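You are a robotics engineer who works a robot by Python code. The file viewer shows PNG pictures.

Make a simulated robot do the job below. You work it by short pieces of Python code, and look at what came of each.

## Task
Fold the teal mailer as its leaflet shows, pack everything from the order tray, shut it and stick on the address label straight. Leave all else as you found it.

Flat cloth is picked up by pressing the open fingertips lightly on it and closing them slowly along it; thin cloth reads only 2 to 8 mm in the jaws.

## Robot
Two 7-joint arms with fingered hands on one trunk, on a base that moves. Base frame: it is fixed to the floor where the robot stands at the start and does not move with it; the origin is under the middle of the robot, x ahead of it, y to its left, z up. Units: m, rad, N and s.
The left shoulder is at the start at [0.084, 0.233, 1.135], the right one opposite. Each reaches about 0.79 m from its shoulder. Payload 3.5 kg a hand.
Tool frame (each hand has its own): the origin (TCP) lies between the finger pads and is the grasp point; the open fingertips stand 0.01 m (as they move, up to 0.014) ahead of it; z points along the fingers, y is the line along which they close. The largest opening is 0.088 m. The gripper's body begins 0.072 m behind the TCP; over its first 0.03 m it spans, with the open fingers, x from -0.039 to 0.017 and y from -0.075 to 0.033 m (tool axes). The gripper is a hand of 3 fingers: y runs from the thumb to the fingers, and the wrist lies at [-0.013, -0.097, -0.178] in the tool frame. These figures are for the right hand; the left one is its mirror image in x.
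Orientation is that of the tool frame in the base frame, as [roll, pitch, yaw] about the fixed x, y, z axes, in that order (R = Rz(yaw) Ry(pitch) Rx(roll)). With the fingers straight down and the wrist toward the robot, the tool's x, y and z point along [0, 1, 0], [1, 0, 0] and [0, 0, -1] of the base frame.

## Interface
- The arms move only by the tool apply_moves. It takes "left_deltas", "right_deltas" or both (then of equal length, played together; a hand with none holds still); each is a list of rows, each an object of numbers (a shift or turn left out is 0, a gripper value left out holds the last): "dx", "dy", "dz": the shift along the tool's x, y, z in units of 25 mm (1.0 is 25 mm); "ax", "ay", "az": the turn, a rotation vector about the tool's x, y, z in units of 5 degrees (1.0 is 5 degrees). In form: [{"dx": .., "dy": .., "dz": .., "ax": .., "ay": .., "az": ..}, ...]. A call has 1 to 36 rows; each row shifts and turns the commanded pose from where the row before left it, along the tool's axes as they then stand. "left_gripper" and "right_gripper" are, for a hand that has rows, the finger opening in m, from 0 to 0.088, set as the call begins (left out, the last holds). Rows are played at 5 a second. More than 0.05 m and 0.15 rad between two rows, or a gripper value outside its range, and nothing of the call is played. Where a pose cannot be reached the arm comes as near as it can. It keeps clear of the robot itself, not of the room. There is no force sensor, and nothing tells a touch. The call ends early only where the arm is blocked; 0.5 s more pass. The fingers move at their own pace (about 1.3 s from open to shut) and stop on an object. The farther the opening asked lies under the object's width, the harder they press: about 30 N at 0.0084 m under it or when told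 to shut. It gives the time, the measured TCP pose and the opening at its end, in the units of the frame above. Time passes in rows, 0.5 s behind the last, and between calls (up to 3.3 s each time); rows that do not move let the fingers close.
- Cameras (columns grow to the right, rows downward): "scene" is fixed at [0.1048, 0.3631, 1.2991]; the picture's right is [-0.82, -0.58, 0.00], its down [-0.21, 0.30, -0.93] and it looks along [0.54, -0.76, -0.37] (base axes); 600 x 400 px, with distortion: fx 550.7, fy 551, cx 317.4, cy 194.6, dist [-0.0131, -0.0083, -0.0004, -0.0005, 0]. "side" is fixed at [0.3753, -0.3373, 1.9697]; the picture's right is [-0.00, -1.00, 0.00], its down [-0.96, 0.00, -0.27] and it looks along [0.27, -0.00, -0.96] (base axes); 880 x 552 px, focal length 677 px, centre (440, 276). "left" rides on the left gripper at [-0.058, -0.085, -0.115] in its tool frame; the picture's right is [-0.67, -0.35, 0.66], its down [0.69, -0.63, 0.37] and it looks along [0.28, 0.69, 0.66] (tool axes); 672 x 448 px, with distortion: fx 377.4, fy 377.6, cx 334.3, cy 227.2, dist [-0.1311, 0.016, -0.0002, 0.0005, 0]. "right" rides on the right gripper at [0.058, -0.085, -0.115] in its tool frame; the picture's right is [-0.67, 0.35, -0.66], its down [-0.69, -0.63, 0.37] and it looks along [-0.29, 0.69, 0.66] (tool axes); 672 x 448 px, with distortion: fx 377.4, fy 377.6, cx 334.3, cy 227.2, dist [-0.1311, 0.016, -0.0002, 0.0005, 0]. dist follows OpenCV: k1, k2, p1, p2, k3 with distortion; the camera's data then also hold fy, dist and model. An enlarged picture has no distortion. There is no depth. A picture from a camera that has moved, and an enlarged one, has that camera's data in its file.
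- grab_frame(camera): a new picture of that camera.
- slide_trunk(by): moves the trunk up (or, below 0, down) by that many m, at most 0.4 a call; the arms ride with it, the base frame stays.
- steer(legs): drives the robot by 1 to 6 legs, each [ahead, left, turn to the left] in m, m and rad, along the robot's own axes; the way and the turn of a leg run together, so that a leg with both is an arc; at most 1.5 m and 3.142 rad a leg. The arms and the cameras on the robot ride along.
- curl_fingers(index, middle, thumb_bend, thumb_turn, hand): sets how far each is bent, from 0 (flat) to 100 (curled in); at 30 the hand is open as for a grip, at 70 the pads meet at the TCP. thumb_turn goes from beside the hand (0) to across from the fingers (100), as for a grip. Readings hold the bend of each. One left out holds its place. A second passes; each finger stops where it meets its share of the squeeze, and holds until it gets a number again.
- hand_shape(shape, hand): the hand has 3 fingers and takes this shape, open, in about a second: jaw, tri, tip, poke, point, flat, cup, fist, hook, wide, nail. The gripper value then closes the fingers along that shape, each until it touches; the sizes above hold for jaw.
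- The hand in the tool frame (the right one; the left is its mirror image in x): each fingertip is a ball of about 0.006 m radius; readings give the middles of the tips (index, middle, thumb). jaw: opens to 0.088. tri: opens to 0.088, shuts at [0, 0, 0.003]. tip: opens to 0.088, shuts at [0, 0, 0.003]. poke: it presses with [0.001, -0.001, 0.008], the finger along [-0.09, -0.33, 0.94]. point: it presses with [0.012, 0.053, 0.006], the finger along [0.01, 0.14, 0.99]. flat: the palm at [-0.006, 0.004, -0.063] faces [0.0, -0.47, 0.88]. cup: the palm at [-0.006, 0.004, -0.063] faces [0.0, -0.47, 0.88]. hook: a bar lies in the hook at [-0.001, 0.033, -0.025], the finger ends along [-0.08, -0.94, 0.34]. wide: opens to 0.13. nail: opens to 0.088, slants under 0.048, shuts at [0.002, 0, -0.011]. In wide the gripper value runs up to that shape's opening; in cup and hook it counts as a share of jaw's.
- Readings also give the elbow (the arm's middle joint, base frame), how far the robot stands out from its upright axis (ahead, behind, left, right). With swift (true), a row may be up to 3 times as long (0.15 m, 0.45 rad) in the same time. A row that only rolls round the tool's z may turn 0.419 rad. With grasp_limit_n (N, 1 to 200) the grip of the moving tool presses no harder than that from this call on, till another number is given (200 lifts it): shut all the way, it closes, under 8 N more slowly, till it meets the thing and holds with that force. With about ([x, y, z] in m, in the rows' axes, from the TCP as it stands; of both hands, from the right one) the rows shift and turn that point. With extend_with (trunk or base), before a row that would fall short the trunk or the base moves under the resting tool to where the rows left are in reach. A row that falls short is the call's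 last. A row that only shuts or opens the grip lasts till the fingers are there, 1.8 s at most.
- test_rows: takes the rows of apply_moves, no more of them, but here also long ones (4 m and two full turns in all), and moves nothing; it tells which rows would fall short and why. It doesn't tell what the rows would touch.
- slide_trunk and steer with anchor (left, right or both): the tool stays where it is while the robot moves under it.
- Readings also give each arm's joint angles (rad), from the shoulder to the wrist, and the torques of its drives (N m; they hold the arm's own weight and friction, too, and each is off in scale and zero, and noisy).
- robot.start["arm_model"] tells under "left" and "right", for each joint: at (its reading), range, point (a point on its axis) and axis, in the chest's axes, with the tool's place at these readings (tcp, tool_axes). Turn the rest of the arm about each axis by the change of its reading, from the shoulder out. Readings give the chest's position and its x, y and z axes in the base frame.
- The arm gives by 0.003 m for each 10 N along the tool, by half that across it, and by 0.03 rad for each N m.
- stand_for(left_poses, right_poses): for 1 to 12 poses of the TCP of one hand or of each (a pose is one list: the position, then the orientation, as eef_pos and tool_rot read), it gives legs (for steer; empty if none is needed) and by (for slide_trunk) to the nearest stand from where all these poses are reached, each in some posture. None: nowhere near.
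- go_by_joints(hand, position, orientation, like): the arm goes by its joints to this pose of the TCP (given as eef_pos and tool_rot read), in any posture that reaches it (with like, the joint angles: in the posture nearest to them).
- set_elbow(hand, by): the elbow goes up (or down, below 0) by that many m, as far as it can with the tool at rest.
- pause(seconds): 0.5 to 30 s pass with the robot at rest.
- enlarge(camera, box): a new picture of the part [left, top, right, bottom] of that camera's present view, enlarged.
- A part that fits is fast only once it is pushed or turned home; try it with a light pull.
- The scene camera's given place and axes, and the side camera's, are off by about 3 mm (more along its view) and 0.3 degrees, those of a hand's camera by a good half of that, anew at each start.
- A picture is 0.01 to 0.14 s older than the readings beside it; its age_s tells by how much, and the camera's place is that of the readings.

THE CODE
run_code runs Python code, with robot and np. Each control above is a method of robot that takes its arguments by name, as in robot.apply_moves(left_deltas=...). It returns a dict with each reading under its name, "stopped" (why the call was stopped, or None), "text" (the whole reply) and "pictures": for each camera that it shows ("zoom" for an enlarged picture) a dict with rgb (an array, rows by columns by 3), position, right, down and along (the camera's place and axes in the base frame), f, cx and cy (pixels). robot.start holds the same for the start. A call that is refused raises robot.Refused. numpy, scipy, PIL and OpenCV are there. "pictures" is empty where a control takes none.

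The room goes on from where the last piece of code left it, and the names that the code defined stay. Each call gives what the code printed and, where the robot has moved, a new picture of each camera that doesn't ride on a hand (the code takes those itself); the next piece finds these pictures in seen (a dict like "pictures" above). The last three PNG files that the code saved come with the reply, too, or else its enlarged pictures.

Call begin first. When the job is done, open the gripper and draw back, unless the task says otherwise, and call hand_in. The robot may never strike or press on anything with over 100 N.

Request:
begin()

```text
The code runs in /workdir/runs/start0.
time: 0.0
left_eef_pos: [0.5483, 0.0392, 1.1298]
left_tool_rot: [-3.138, -0.003, 1.571]
left_width: 0.0876
left_shape: jaw
left_bend: [30.0, 30.0, 30.0, 97.0]
left_fingertips: [[-0.0047, 0.0485, 0.002], [0.0083, 0.0502, 0.0028], [-0.0002, -0.0503, 0.0008]]
left_joint angles: [1.756, 0.681, -0.836, 1.644, 1.915, -2.304, 2.005]
left_joint torques: [13.53, 4.06, 6.1, 0.09, -0.33, -0.12, -0.03]
left_elbow: [0.3761, 0.2993, 1.1817]
right_eef_pos: [0.3543, -0.3459, 1.1178]
right_tool_rot: [-3.14, -0.002, 1.571]
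right_width: 0.0875
right_shape: jaw
right_bend: [30.0, 30.0, 30.0, 97.0]
right_fingertips: [[0.0049, 0.0493, 0.0019], [-0.0101, 0.0502, 0.003], [-0.001, -0.0501, 0.0006]]
right_joint angles: [0.958, 2.564, -0.548, 2.361, 2.391, -0.911, 0.71]
right_joint torques: [1.67, 4.45, 3.41, -4.23, -0.11, 0.28, 0.07]
right_elbow: [-0.0228, -0.4301, 1.3309]
trunk travel left (down, up): [-0.2, 0.255]
robot x, y, heading: [-0.0019, -0.0013, 0.002]
stands out: [0.612, 0.23, 0.368, 0.507]
chest position: [0.0243, -0.0007, 1.122]
chest axes: [[0.9848, 0.0002, -0.1735], [0.0, 1.0, 0.001], [0.1735, -0.0009, 0.9848]]
at 0 s; pictures: scene, side
```

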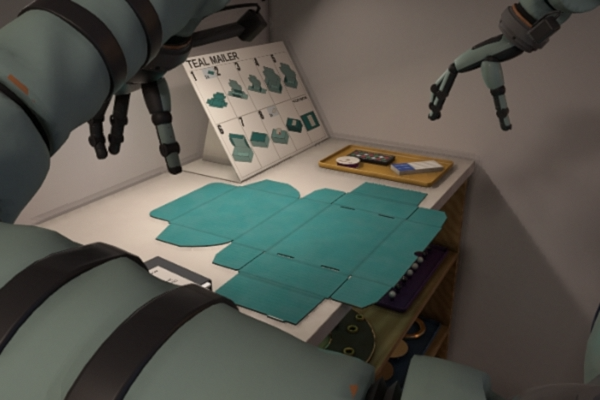

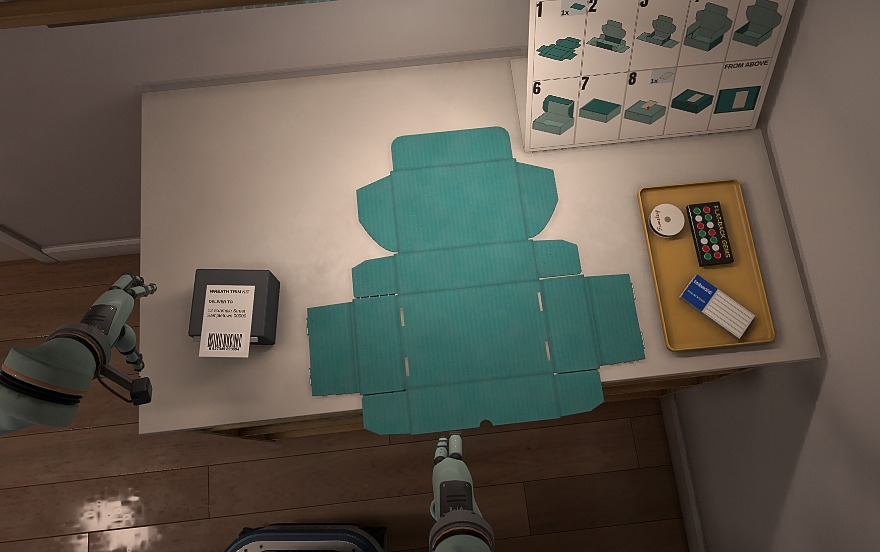

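```python
from PIL import Image
import cv2
def save(pic,name,scale=1):
    im=Image.fromarray(np.asarray(pic['rgb']).astype(np.uint8))
    if scale!=1: im=im.resize((int(im.width*scale),int(im.height*scale)),Image.LANCZOS)
    im.save(name)
print(robot.start.keys())
for k,v in robot.start['pictures'].items():
    print(k,{kk:vv for kk,vv in v.items() if kk!='rgb'})
r=robot.enlarge(camera='side',box=[520,0,800,160]); save(r['pictures']['zoom'],'a.png'); print(r['pictures']['zoom']['rgb'].shape)
r=robot.enlarge(camera='scene',box=[175,35,335,185]); save(r['pictures']['zoom'],'b.png')
r=robot.enlarge(camera='side',box=[290,110,660,450]); save(r['pictures']['zoom'],'c.png')
print(r['text'])
print(robot.start['arm_model'])
```

```text
dict_keys(['stopped', 'text', 'time', 'left_eef_pos', 'left_tool_rot', 'left_width', 'left_shape', 'left_bend', 'left_fingertips', 'left_joint angles', 'left_joint torques', 'left_elbow', 'right_eef_pos', 'right_tool_rot', 'right_width', 'right_shape', 'right_bend', 'right_fingertips', 'right_joint angles', 'right_joint torques', 'right_elbow', 'trunk travel left (down, up)', 'robot x, y, heading', 'stands out', 'chest position', 'chest axes', 'pictures', 'arm_model'])
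scene {'position': array([0.1048, 0.3631, 1.2991]), 'right': array([-0.8166, -0.5772,  0.    ]), 'down': array([-0.2138,  0.3024, -0.9289]), 'along': array([ 0.5362, -0.7585, -0.3704]), 'f': 550.7, 'cx': 317.4, 'cy': 194.6, 'fy': 551.0, 'dist': array([-0.0131, -0.0083, -0.0004, -0.0005,  0.    ]), 'model': 'radial', 'age_s': 0.065}
right {'position': array([ 0.2707, -0.2871,  1.234 ]), 'right': array([ 0.3491, -0.6702,  0.6549]), 'down': array([-0.6302, -0.6851, -0.3653]), 'along': array([ 0.6935, -0.2852, -0.6615]), 'f': 377.4, 'cx': 334.3, 'cy': 227.2, 'fy': 377.6, 'dist': array([-0.1311,  0.016 , -0.0002,  0.0005,  0.    ]), 'model': 'radial', 'age_s': 0.045}
left {'position': array([ 0.4623, -0.0202,  1.2445]), 'right': array([-0.3493, -0.6695, -0.6555]), 'down': array([-0.6294,  0.6859, -0.3653]), 'along': array([ 0.6941,  0.285 , -0.661 ]), 'f': 377.4, 'cx': 334.3, 'cy': 227.2, 'fy': 377.6, 'dist': array([-0.1311,  0.016 , -0.0002,  0.0005,  0.    ]), 'model': 'radial', 'age_s': 0.042}
side {'position': array([ 0.3753, -0.3373,  1.9697]), 'right': array([-0.0034, -1.    ,  0.    ]), 'down': array([-0.9624,  0.0033, -0.2715]), 'along': array([ 2.715e-01, -9.000e-04, -9.624e-01]), 'f': 676.8, 'cx': 440.0, 'cy': 276.0, 'age_s': 0.087}
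(552, 880, 3)
1.62 times; it has an f, cx and cy of its own
{'left': {'at': [1.75545, 0.68015, -0.83549, 1.6448, 1.91515, -2.30383, 2.00469], 'range': [[-1.15192, 2.96706], [-0.40143, 2.56563], [-2.56563, 2.56563], [0.03491, 2.51327], [-2.86234, 2.86234], [-2.86234, 2.86234], [-3.00197, 3.00197]], 'point': [[0.0368, 0.1741, 0.0006], [0.0564, 0.2345, 0.0232], [0.1388, 0.262, 0.048], [0.3353, 0.3011, 0.1196], [0.369, 0.2268, 0.1701], [0.3842, 0.0543, 0.2584], [0.4244, 0.0542, 0.221]], 'axis': [[0.0006, -0.9556, -0.2946], [-0.1862, -0.2896, 0.9389], [-0.9121, -0.3042, -0.2747], [0.383, -0.394, -0.8355], [-0.0781, 0.8874, -0.4543], [-0.9013, 0.364, -0.235], [-0.7322, 0.0008, 0.6811]], 'slides': [False, False, False, False, False, False, False], 'tcp': [0.5107, 0.0414, 0.1003], 'tool_axes': [[0.0002, 1.0, -0.0009], [0.9846, 0.0, 0.1749], [0.1749, -0.0009, -0.9846]]}, 'right': {'at': [0.95888, 2.56319, -0.54768, 2.36073, 2.39162, -0.91036, 0.71105], 'range': [[-1.15192, 2.96706], [-0.40143, 2.56563], [-2.56563, 2.56563], [0.03491, 2.51327], [-2.86234, 2.86234], [-2.86234, 2.86234], [-3.00197, 3.00197]], 'point': [[0.0368, -0.1719, 0.001], [0.0531, -0.2368, 0.0092], [0.0057, -0.2934, 0.0613], [-0.0812, -0.4306, 0.1987], [0.0116, -0.4178, 0.2195], [0.1957, -0.3558, 0.2149], [0.236, -0.3558, 0.1774]], 'axis': [[-0.001, -0.9551, 0.2964], [-0.5723, -0.2425, -0.7833], [-0.5242, -0.6263, 0.577], [-0.2403, 0.7588, 0.6054], [0.9474, 0.3191, -0.0239], [0.7509, -0.6563, 0.074], [0.7326, -0.0007, -0.6807]], 'slides': [False, False, False, False, False, False, False], 'tcp': [0.3223, -0.3432, 0.0568], 'tool_axes': [[0.0004, 1.0, -0.0007], [0.9845, -0.0002, 0.1755], [0.1755, -0.0007, -0.9845]]}}
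at 0 s; pictures: a.png, b.png, c.png
```

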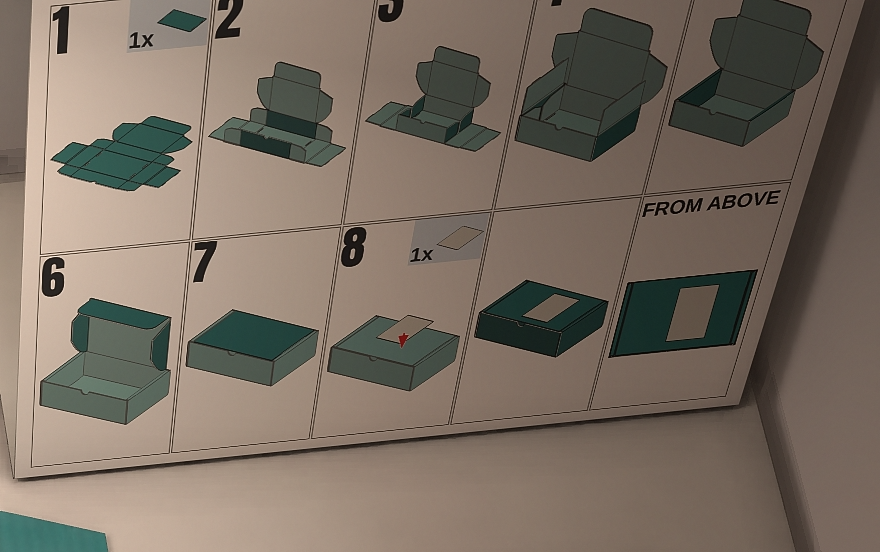

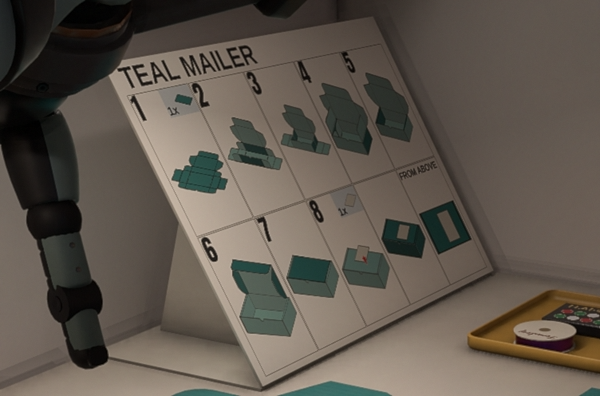

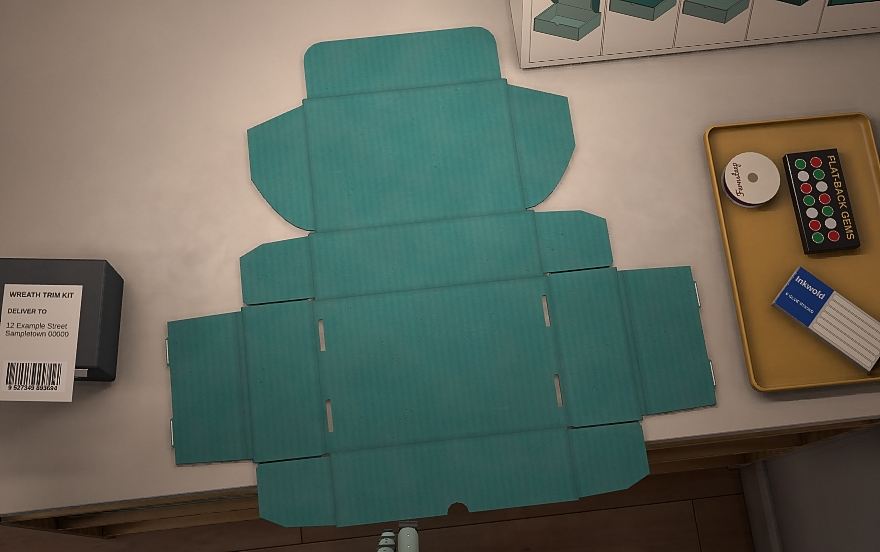

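```python
r=robot.enlarge(camera='side',box=[530,0,690,80]); save(r['pictures']['zoom'],'a.png')
r=robot.enlarge(camera='side',box=[665,0,795,70]); save(r['pictures']['zoom'],'b.png')
r=robot.enlarge(camera='side',box=[525,70,675,150]); save(r['pictures']['zoom'],'c.png')
```

```text
at 0 s; pictures: a.png, b.png, c.png
```

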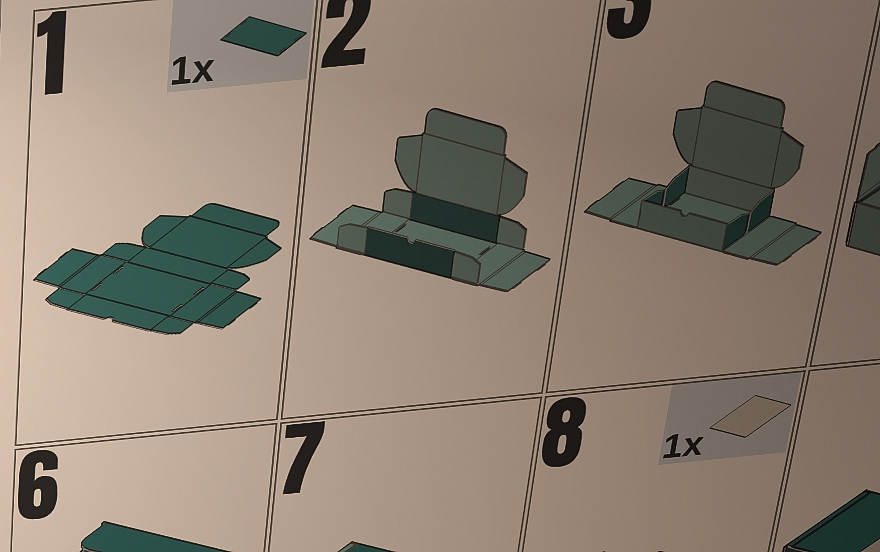

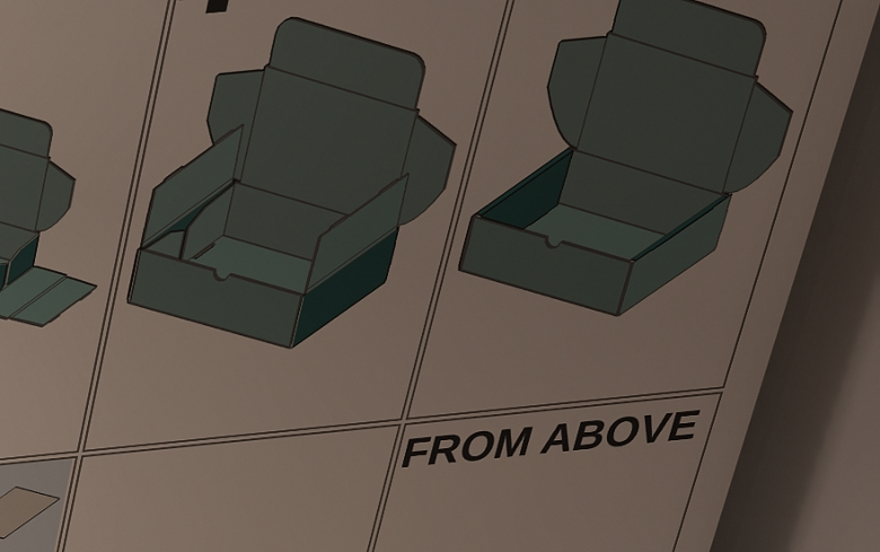

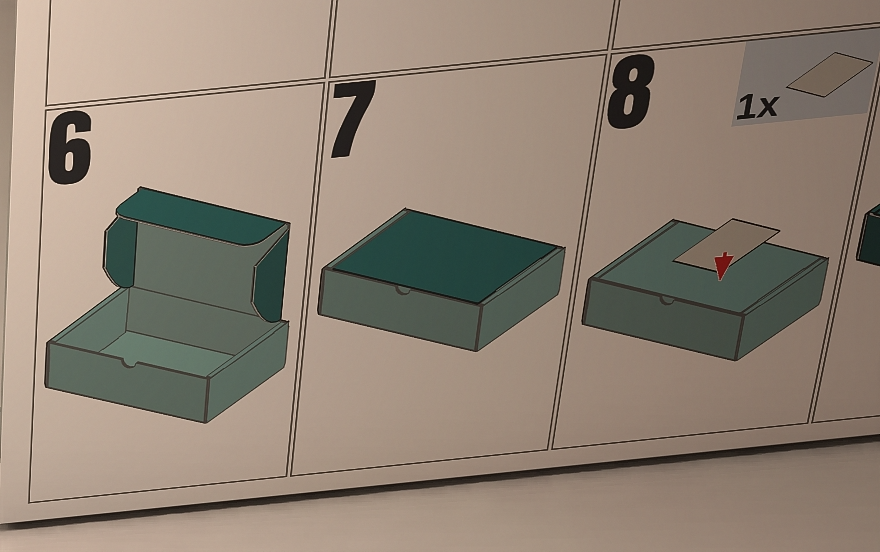

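```python
r=robot.enlarge(camera='side',box=[655,55,785,135]); save(r['pictures']['zoom'],'a.png')
r=robot.enlarge(camera='side',box=[160,255,320,375]); save(r['pictures']['zoom'],'b.png')
r=robot.enlarge(camera='side',box=[620,170,800,360]); save(r['pictures']['zoom'],'c.png')
```

```text
at 0 s; pictures: a.png, b.png, c.png
```

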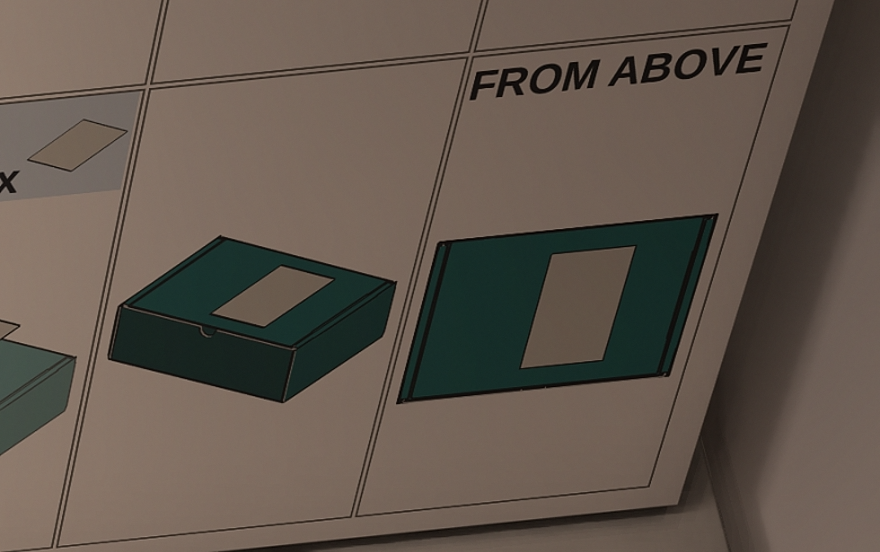

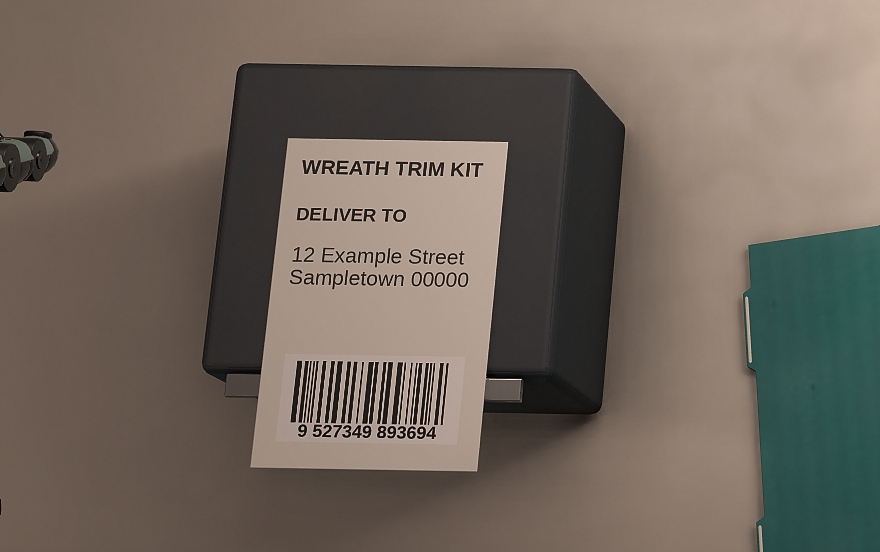

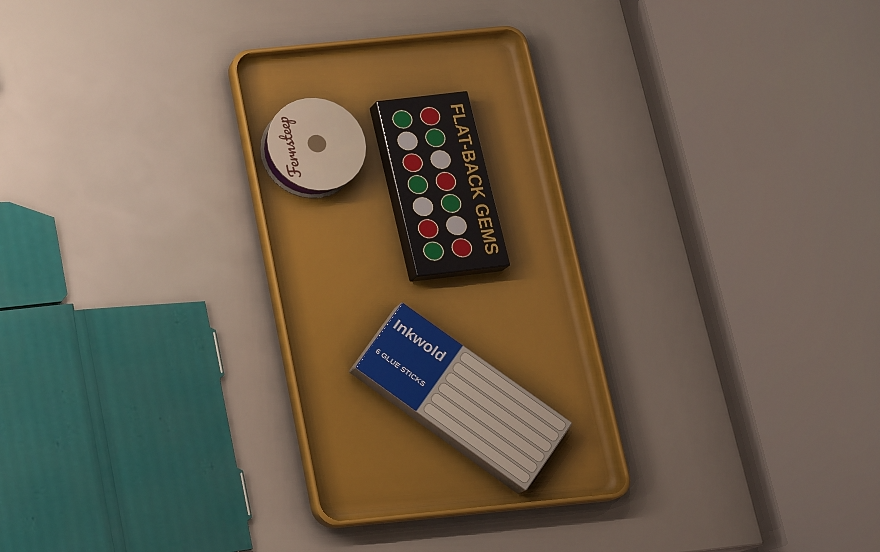

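```python
save(robot.start['pictures']['left'],'a.png',1.5); save(robot.start['pictures']['right'],'b.png',1.5)
r=robot.enlarge(camera='scene',box=[135,140,475,340]); save(r['pictures']['zoom'],'c.png',1.5)
```

```text
at 0 s; pictures: a.png, b.png, c.png
```

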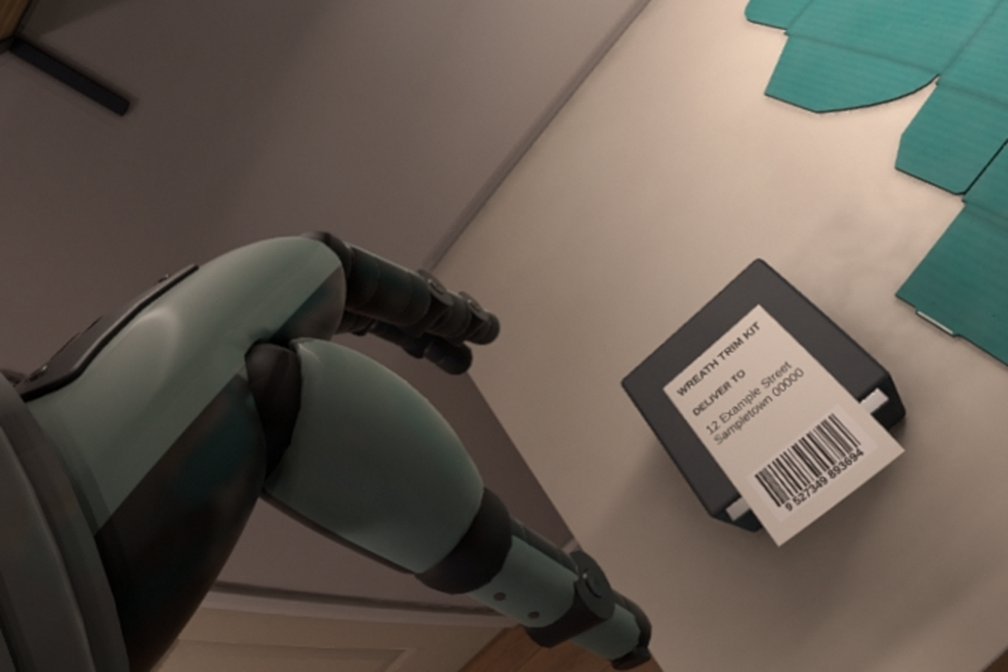

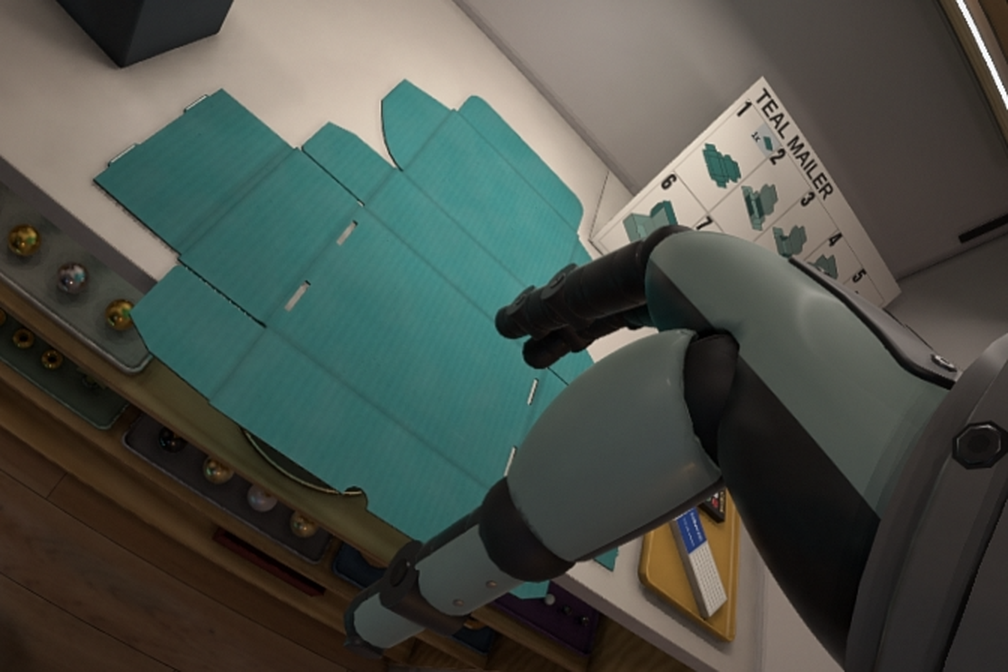

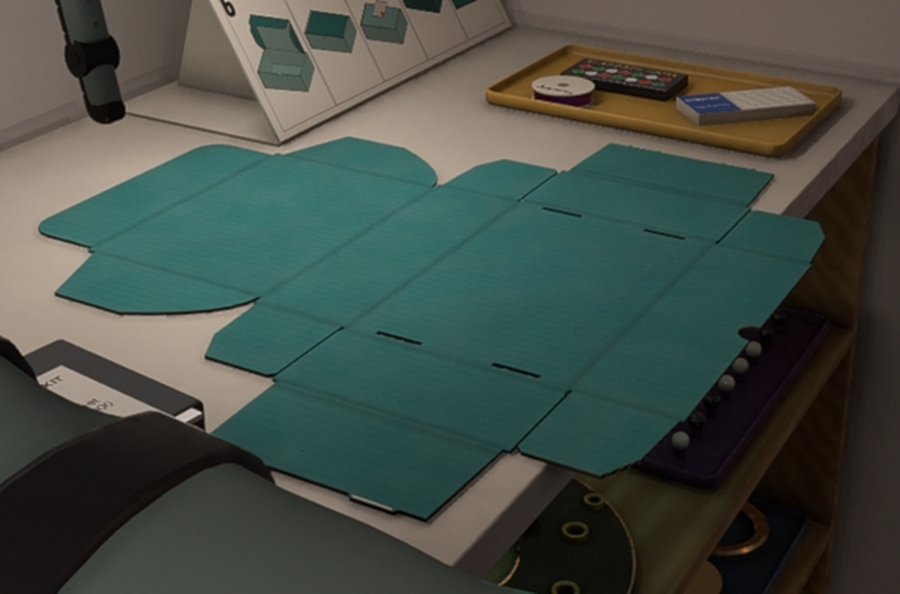

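```python
from scipy.spatial.transform import Rotation as Rot
np.set_printoptions(precision=4,suppress=True,linewidth=150)
def ray(pic,u,v):
    fx=pic['f']; fy=pic.get('fy',fx)
    if pic.get('dist') is not None:
        K=np.array([[fx,0,pic['cx']],[0,fy,pic['cy']],[0,0,1.]])
        p=cv2.undistortPointsIter(np.array([[[u,v]]],float),K,np.array(pic['dist'],float),None,None,(cv2.TERM_CRITERIA_COUNT|cv2.TERM_CRITERIA_EPS,50,1e-9))[0,0]
    else: p=[(u-pic['cx'])/fx,(v-pic['cy'])/fy]
    d=np.array(pic['right'])*p[0]+np.array(pic['down'])*p[1]+np.array(pic['along'])
    return np.array(pic['position']),d/np.linalg.norm(d)
def onz(pic,u,v,z):
    o,d=ray(pic,u,v); return o+d*(z-o[2])/d[2]
def proj(pic,P):
    P=np.atleast_2d(P)-np.array(pic['position'])
    X=P@np.array(pic['right']);Y=P@np.array(pic['down']);Z=P@np.array(pic['along'])
    x=X/Z;y=Y/Z
    if pic.get('dist') is not None:
        k1,k2,p1,p2,k3=pic['dist']; r2=x*x+y*y; c=1+k1*r2+k2*r2*r2+k3*r2**3
        x,y=x*c+2*p1*x*y+p2*(r2+2*x*x), y*c+p1*(r2+2*y*y)+2*p2*x*y
    return np.stack([pic['f']*x+pic['cx'],pic.get('fy',pic['f'])*y+pic['cy']],1)
def tri(obs):
    A=np.zeros((3,3));b=np.zeros(3);R=[]
    for pic,u,v in obs:
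        o,d=ray(pic,u,v); M=np.eye(3)-np.outer(d,d); A+=M;b+=M@o;R.append((o,M))
    P=np.linalg.solve(A,b); return P,[round(float(np.linalg.norm(M@(P-o))),4) for o,M in R]
S0=robot.start['pictures']
zs=robot.enlarge(camera='side',box=[290,110,660,450])['pictures']['zoom']
zc=robot.enlarge(camera='scene',box=[135,140,475,340])['pictures']['zoom']
L0=S0['left'];R0=S0['right']
k=1/1.5
print(tri([(zs,322,335),(zc,399*k,338*k),(R0,347*k,232*k)]))
print(tri([(zs,329,416),(zc,516*k,370*k),(R0,297*k,296*k)]))
print(tri([(zs,546,311),(zc,562*k,212*k),(R0,532*k,392*k)]))
print(tri([(zs,558,390),(zc,664*k,234*k)]))
print(tri([(zs,176,464),(zc,428*k,519*k),(R0,94*k,181*k)]))
print(tri([(zs,168,322),(L0,896*k,295*k),(R0,222*k,89*k)]))
print(tri([(zs,248,130),(L0,765*k,94*k),(R0,405*k,79*k),(zc,55*k,293*k)]))
print(tri([(zs,691,266),(zc,611*k,144*k)]))
print(tri([(zs,717,405),(zc,774*k,174*k)]))
```

```text
(array([ 0.6179, -0.2728,  0.8632]), [0.0023, 0.0013, 0.0023])
(array([ 0.5342, -0.2815,  0.863 ]), [0.0017, 0.0016, 0.0021])
(array([ 0.6432, -0.5057,  0.8615]), [0.0014, 0.0019, 0.002])
(array([ 0.5607, -0.5151,  0.8625]), [0.0008, 0.0008])
(array([ 0.4862, -0.1296,  0.8626]), [0.0016, 0.001, 0.002])
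(array([ 0.6303, -0.1142,  0.8628]), [0.0024, 0.0017, 0.0018])
(array([ 0.8455, -0.1898,  0.8628]), [0.0023, 0.0021, 0.0015, 0.0024])
(array([ 0.6919, -0.661 ,  0.8606]), [0.001, 0.001])
(array([ 0.5457, -0.6752,  0.8616]), [0.0016, 0.0016])
at 0 s; pictures: 012_zoom.png, 013_zoom.png
```

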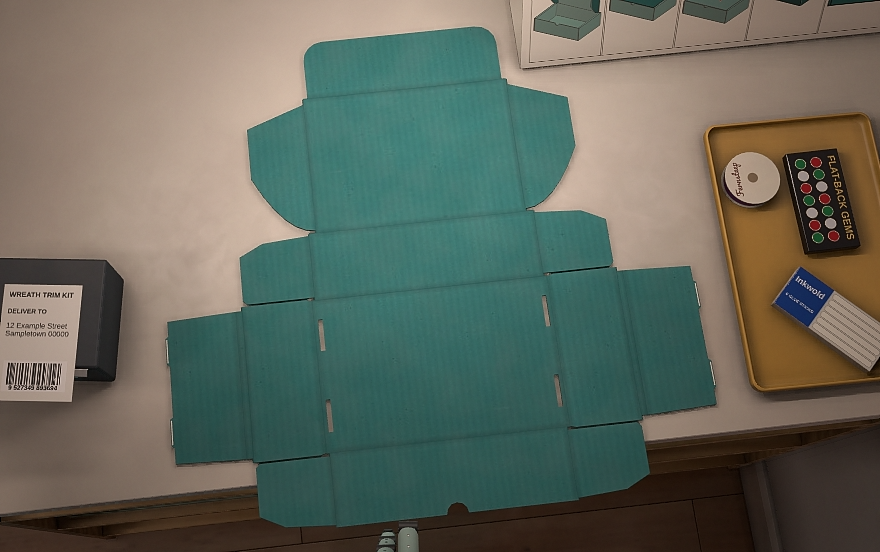

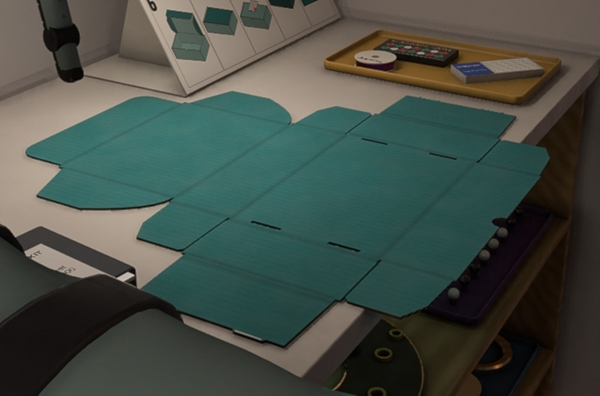

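```python
BO=np.array([0.589,-0.3938,0.860]); BY=0.108
def Rz(a): return Rot.from_euler('z',a).as_matrix()
def b2w(p): return BO+Rz(BY)@np.array(p,float)
def w2b(p): return Rz(-BY)@(np.array(p,float)-BO)
def rect(pic,xr,yr,z,ppm=2000,grid=0.02,gain=1.5):
    # top view in box frame; up = +x, left = +y
    xs=np.arange(xr[1],xr[0],-1/ppm); ys=np.arange(yr[1],yr[0],-1/ppm)
    X,Y=np.meshgrid(xs,ys,indexing='ij')
    P=np.stack([X.ravel(),Y.ravel(),np.full(X.size,z)],1)@Rz(BY).T+BO
    uv=proj(pic,P).astype(np.float32)
    im=cv2.remap(np.asarray(pic['rgb']).astype(np.uint8),uv[:,0].reshape(X.shape),uv[:,1].reshape(X.shape),cv2.INTER_CUBIC)
    im=np.clip(im.astype(float)*gain,0,255).astype(np.uint8).copy()
    if grid:
        for x in np.arange(np.ceil(xr[0]/grid)*grid,xr[1],grid):
            r=int(round((xr[1]-x)*ppm)); cv2.line(im,(0,r),(10,r),(255,255,0),1); cv2.putText(im,'%d'%round(x*1000),(12,r+4),0,0.4,(255,255,0),1)
            for y in np.arange(np.ceil(yr[0]/grid)*grid,yr[1],grid):
                c=int(round((yr[1]-y)*ppm)); cv2.circle(im,(c,r),1,(255,255,0),-1)
        for y in np.arange(np.ceil(yr[0]/grid)*grid,yr[1],grid):
            c=int(round((yr[1]-y)*ppm)); cv2.line(im,(c,0),(c,10),(255,255,0),1); cv2.putText(im,'%d'%round(y*1000),(c-14,22),0,0.4,(255,255,0),1)
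    return im
def zoomat(cam,Pb,half=0.1):
    pic=S0[cam]; uv=proj(pic,b2w(Pb))[0]; d=np.linalg.norm(b2w(Pb)-pic['position']); h=half*pic['f']/d
    H,W=pic['rgb'].shape[:2]
    box=[max(0,uv[0]-h*W/H),max(0,uv[1]-h),min(W,uv[0]+h*W/H),min(H,uv[1]+h)]
    return robot.enlarge(camera=cam,box=[int(b) for b in box])['pictures']['zoom']
Image.fromarray(rect(zs,(-0.18,0.42),(-0.32,0.32),0.002,ppm=2000)).save('a.png')
z=zoomat('side',[0,0.19,0],0.11); Image.fromarray(rect(z,(-0.11,0.11),(0.08,0.30),0.002,ppm=5000,grid=0.01,gain=2)).save('b.png')
z=zoomat('side',[0,-0.19,0],0.11); Image.fromarray(rect(z,(-0.11,0.11),(-0.30,-0.08),0.002,ppm=5000,grid=0.01,gain=2)).save('c.png')
```

```text
at 0 s; pictures: a.png, b.png, c.png
```

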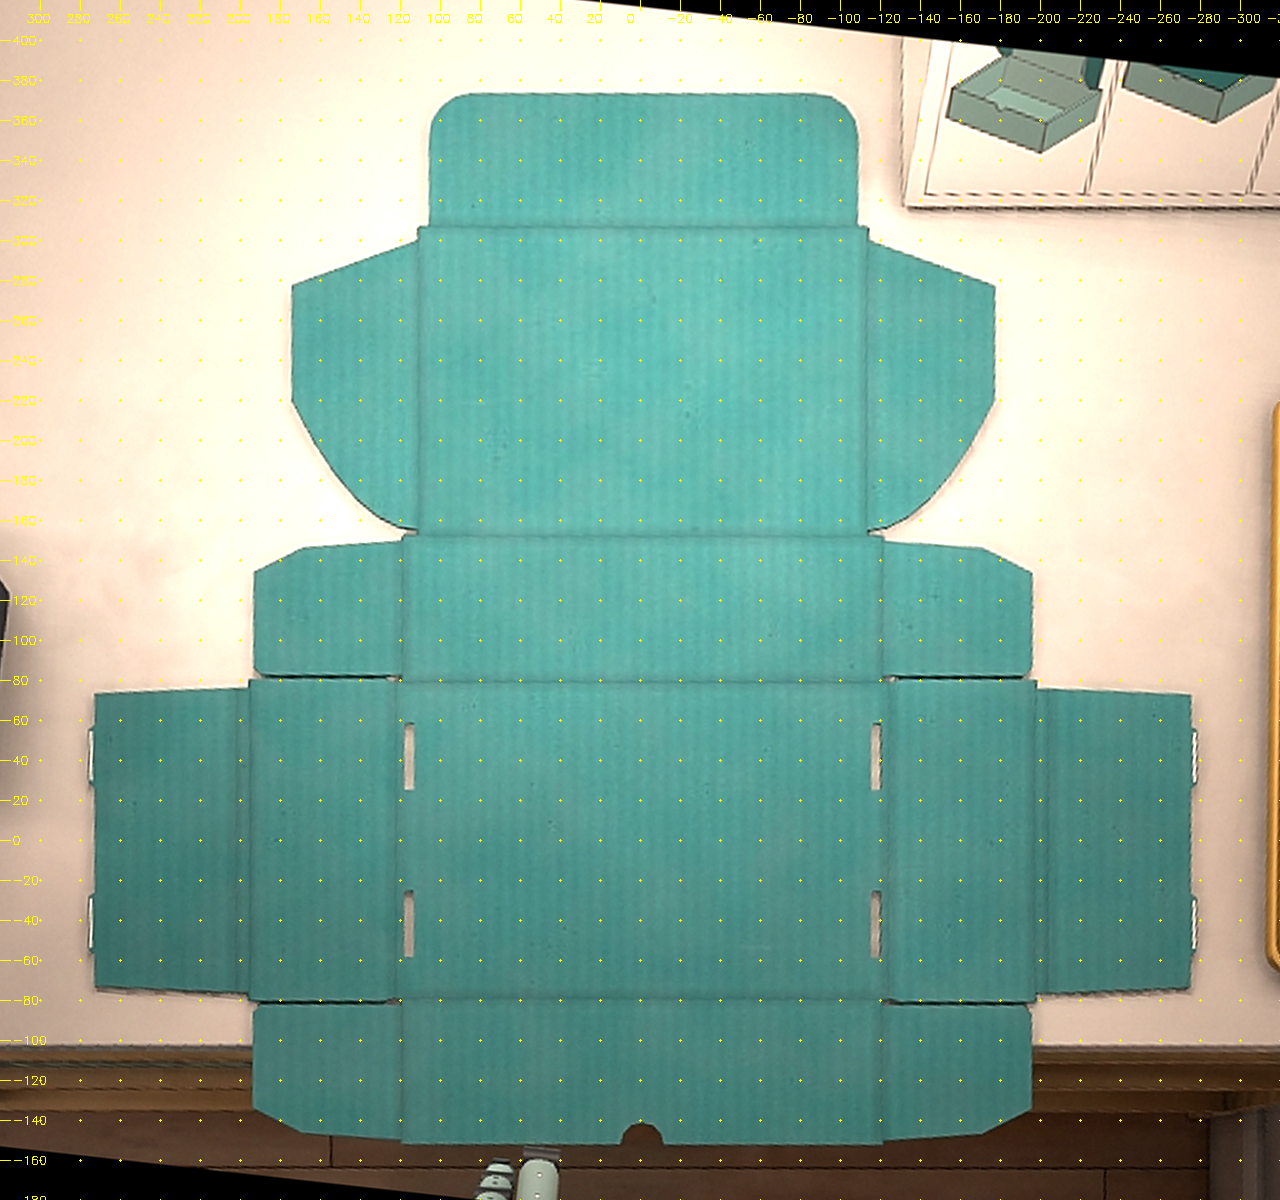

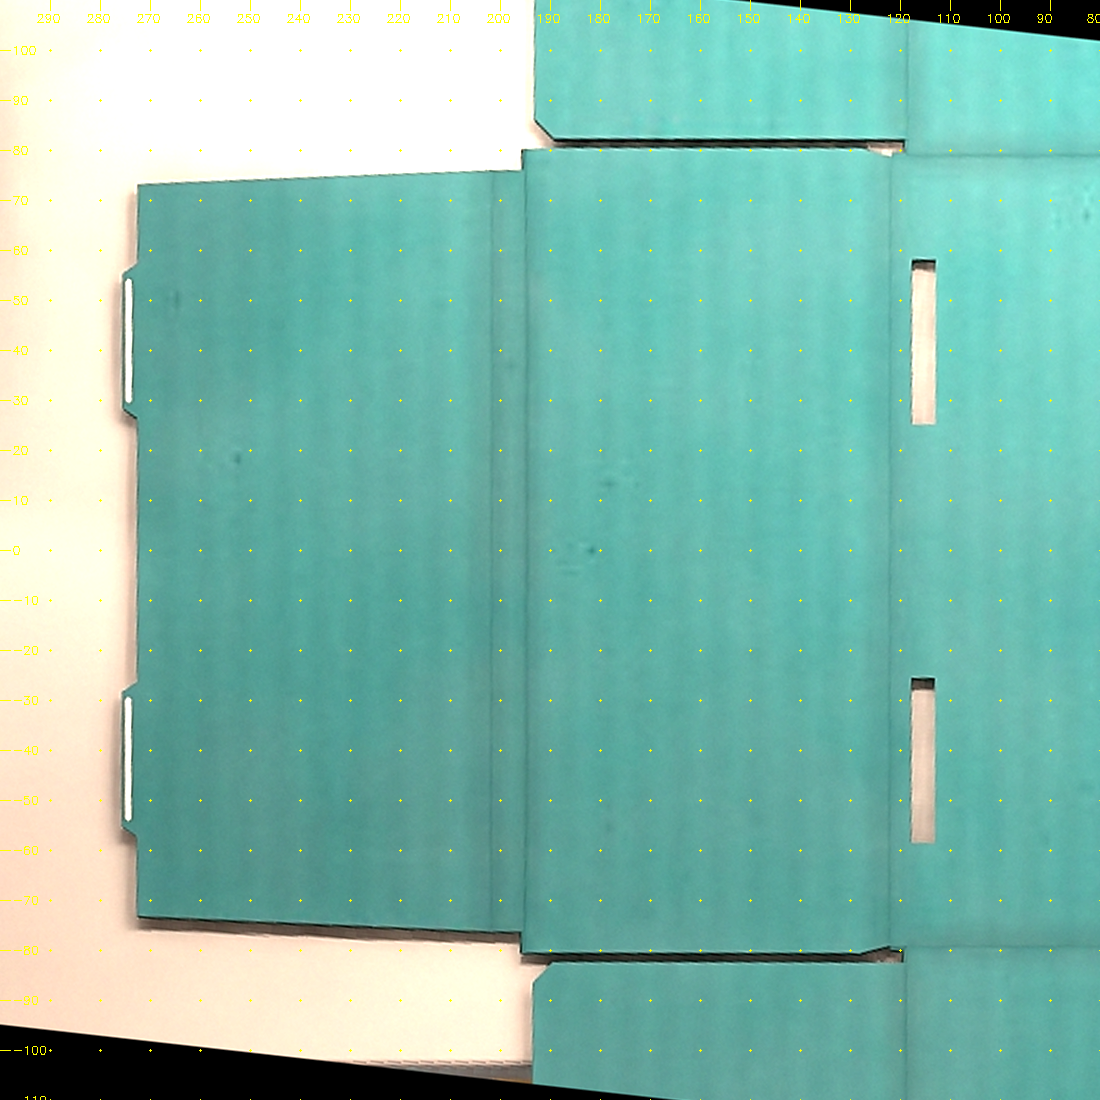

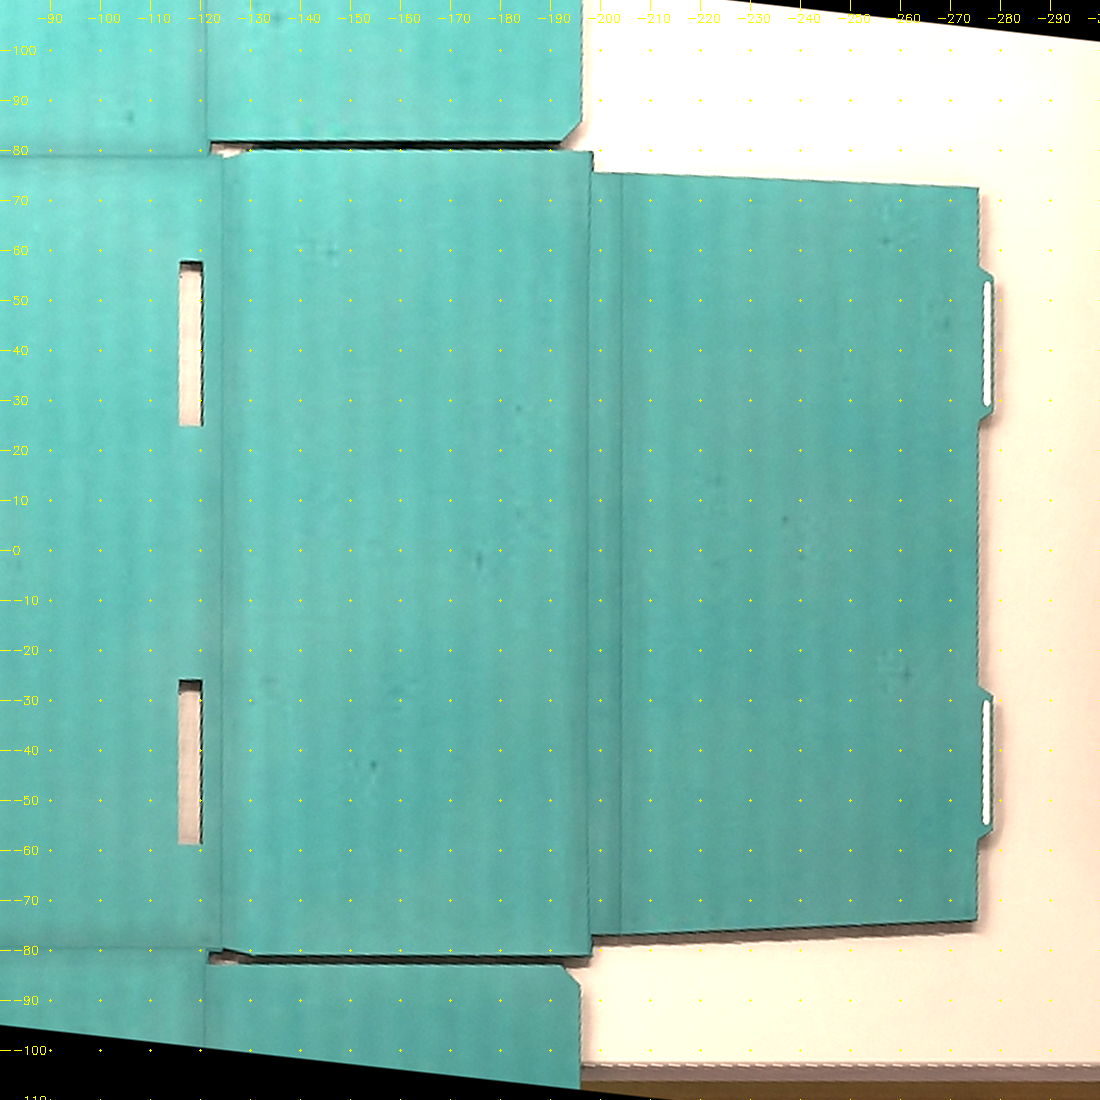

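```python
BO=b2w([0,-0.0012,0])
sd=S0['side']
for n,(u,v) in dict(fl=(139,433),fr=(820,358),bl=(142,93),br=(762,128),back=(510,60),trayFL=(668,351),trayFR=(775,343),trayBL=(638,186),leafL=(525,152),leafR=(757,129)).items():
    print(n,w2b(onz(sd,u,v,0.86)))
print('floor wall',w2b(onz(sd,665,420,0)),w2b(onz(sd,690,550,0)))
print('base front',onz(sd,300,524,0.25),onz(sd,300,524,0.35))
zp=robot.enlarge(camera='side',box=[160,255,320,375])['pictures']['zoom']
for a,b in [((288,138),(759,305)),((508,142),None),((250,467),(780,546)),((477,471),(904,451))]:
    pass
k=1/1.5
print('label',[ (w2b(tri([(zp,*a),(L0,b[0]*k,b[1]*k)])[0]),tri([(zp,*a),(L0,b[0]*k,b[1]*k)])[1]) for a,b in [((288,138),(663,386)),((508,142),(759,305)),((250,467),(780,546)),((477,471),(904,451))]])
AM=robot.start['arm_model']
def fk_chest(h,q,pts=False):
    m=AM[h]; R=np.eye(3); t=np.zeros(3); P=[];A=[]
    for i in range(7):
        p=R@np.array(m['point'][i])+t; a=R@np.array(m['axis'][i]); a/=np.linalg.norm(a); P.append(p);A.append(a)
        Ri=Rot.from_rotvec(a*(q[i]-m['at'][i])).as_matrix()
        R=Ri@R; t=Ri@(t-p)+p
    tcp=R@np.array(m['tcp'])+t; Rt=R@np.array(m['tool_axes']).T
    return (tcp,Rt,np.array(P),np.array(A)) if pts else (tcp,Rt)
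st=robot.start
C=np.array(st['chest axes']).T; cp=np.array(st['chest position'])
for h in ['left','right']:
    p,R,P,A=fk_chest(h,st[h+'_joint angles'],True); print(C@p+cp,st[h+'_eef_pos']); print(C@R); print((C@P.T).T+cp)
    print('in tool',(R.T@(P-p).T).T)
```

```text
fl [-0.101  0.553 -0.   ]
fr [-0.1043 -0.5609 -0.    ]
bl [ 0.5144  0.5529 -0.    ]
br [ 0.3172 -0.5664 -0.    ]
back [ 0.5078 -0.1313 -0.    ]
trayFL [-0.0651 -0.3144 -0.    ]
trayFR [-0.0716 -0.4933 -0.    ]
trayBL [ 0.2303 -0.3211 -0.    ]
leafL [ 0.3178 -0.1319 -0.    ]
leafR [ 0.3163 -0.5569 -0.    ]
floor wall [-0.1497 -0.5718 -0.86  ] [-0.4974 -0.5697 -0.86  ]
base front [ 0.245  -0.0018  0.25  ] [ 0.2526 -0.0213  0.35  ]
label [(array([0.111 , 0.4172, 0.0725]), [0.0003, 0.0003]), (array([0.1012, 0.3419, 0.0703]), [0.0004, 0.0004]), (array([-0.0017,  0.4346,  0.0624]), [0.0014, 0.0014]), (array([-0.0129,  0.3568,  0.0693]), [0.0013, 0.0013])]
[0.545  0.0412 1.1324] [0.5483, 0.0392, 1.1298]
[[-0.0017  1.      0.0019]
 [ 1.      0.0018  0.0003]
 [ 0.0003  0.0019 -1.    ]]
[[0.0606 0.1734 1.1164]
 [0.0839 0.2338 1.1353]
 [0.1693 0.2613 1.1455]
 [0.3752 0.3005 1.1821]
 [0.4172 0.2263 1.2259]
 [0.4477 0.0537 1.31  ]
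 [0.4809 0.0537 1.2663]]
in tool [[ 0.1331 -0.4842  0.0152]
 [ 0.1934 -0.4608 -0.0037]
 [ 0.2208 -0.3753 -0.0137]
 [ 0.2597 -0.1693 -0.0499]
 [ 0.1853 -0.1273 -0.0937]
 [ 0.0127 -0.0969 -0.1778]
 [ 0.0127 -0.0639 -0.1339]]
[ 0.3513 -0.3443  1.1214] [0.3543, -0.3459, 1.1178]
[[ 0.0001  1.      0.0007]
 [ 1.     -0.     -0.002 ]
 [-0.002   0.0007 -1.    ]]
[[ 0.0607 -0.1726  1.1164]
 [ 0.0782 -0.2375  1.1216]
 [ 0.0405 -0.2941  1.1811]
 [-0.0212 -0.4313  1.3315]
 [ 0.0738 -0.4186  1.3358]
 [ 0.2543 -0.3567  1.2992]
 [ 0.2874 -0.3568  1.2552]]
in tool [[ 0.1717 -0.2906  0.0044]
 [ 0.1068 -0.2732 -0.0006]
 [ 0.0501 -0.3108 -0.0601]
 [-0.0874 -0.3724 -0.2103]
 [-0.0747 -0.2774 -0.2145]
 [-0.0128 -0.0969 -0.1779]
 [-0.0127 -0.0638 -0.1339]]
at 0 s; pictures: 016_zoom.png
```

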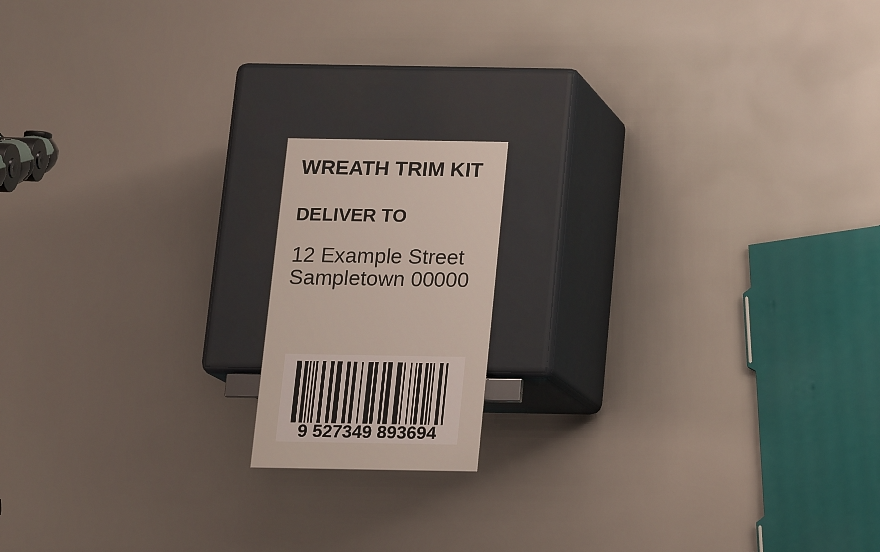

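```python
ST=dict(robot.start)
def Rof(r): return Rot.from_euler('xyz',r).as_matrix()
CMD={}
def sync(h=None):
    for hh in ([h] if h else ['left','right']):
        CMD[hh]=(np.array(ST[hh+'_eef_pos'],float),Rof(ST[hh+'_tool_rot']))
def upd(r):
    for k,v in r.items():
        if k!='pictures': ST[k]=v
    if r.get('stopped'): print('STOPPED:',r['stopped'])
    return r
def meas(h): return w2b(ST[h+'_eef_pos']),Rz(-BY)@Rof(ST[h+'_tool_rot'])
def cur(h): return w2b(CMD[h][0]),Rz(-BY)@CMD[h][1]
def show(hs=('left','right')):
    for h in hs:
        p,R=meas(h); pc,Rc=cur(h)
        print(h,'p',(p*1000).round(1),'err',((p-pc)*1000).round(1),'rerr',np.degrees(Rot.from_matrix(R@Rc.T).as_rotvec()).round(1),'w',ST[h+'_width'],'elb',w2b(ST[h+'_elbow']).round(2),'q',np.round(ST[h+'_joint angles'],2))
tgt=b2w([-0.52,0.06,0])
r=upd(robot.steer(legs=[[0,float(tgt[1]),0],[float(tgt[0]),0,0],[0,0,BY]]))
print(r['text']); sync(); show()
```

```text
time: 4.2
left_eef_pos: [0.6081, -0.2977, 1.129]
left_tool_rot: [-3.139, 0.0, 1.674]
left_width: 0.0876
left_shape: jaw
left_bend: [30.0, 30.0, 30.0, 97.0]
left_fingertips: [[-0.0047, 0.0485, 0.002], [0.0083, 0.0502, 0.0028], [-0.0002, -0.0503, 0.0008]]
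left_joint angles: [1.756, 0.681, -0.836, 1.644, 1.916, -2.304, 2.004]
left_joint torques: [14.27, 4.08, 5.77, 0.73, -0.29, -0.23, 0.03]
left_elbow: [0.407, -0.0582, 1.182]
right_eef_pos: [0.4554, -0.7008, 1.119]
right_tool_rot: [-3.139, -0.001, 1.675]
right_width: 0.0876
right_shape: jaw
right_bend: [30.0, 30.0, 30.0, 97.0]
right_fingertips: [[0.0049, 0.0493, 0.0019], [-0.0101, 0.0502, 0.003], [-0.001, -0.0501, 0.0006]]
right_joint angles: [0.958, 2.562, -0.546, 2.358, 2.395, -0.913, 0.71]
right_joint torques: [1.82, 4.78, 3.22, -4.05, -0.03, 0.24, 0.01]
right_elbow: [0.0899, -0.8249, 1.331]
trunk travel left (down, up): [-0.2, 0.255]
robot x, y, heading: [0.0636, -0.3938, 0.105]
stands out: [0.613, 0.254, 0.368, 0.507]
chest position: [0.0922, -0.3922, 1.1223]
chest axes: [[0.9794, 0.1008, -0.1748], [-0.1023, 0.9948, 0.0009], [0.1739, 0.017, 0.9846]]
left p [ 29.3  94.7 269. ] err [0. 0. 0.] rerr [0. 0. 0.] w 0.0876 elb [-0.14  0.35  0.32] q [ 1.76  0.68 -0.84  1.64  1.92 -2.3   2.  ]
right p [-165.9 -289.6  259. ] err [0. 0. 0.] rerr [0. 0. 0.] w 0.0876 elb [-0.54 -0.37  0.47] q [ 0.96  2.56 -0.55  2.36  2.4  -0.91  0.71]
at 4 s; pictures: scene, side
```

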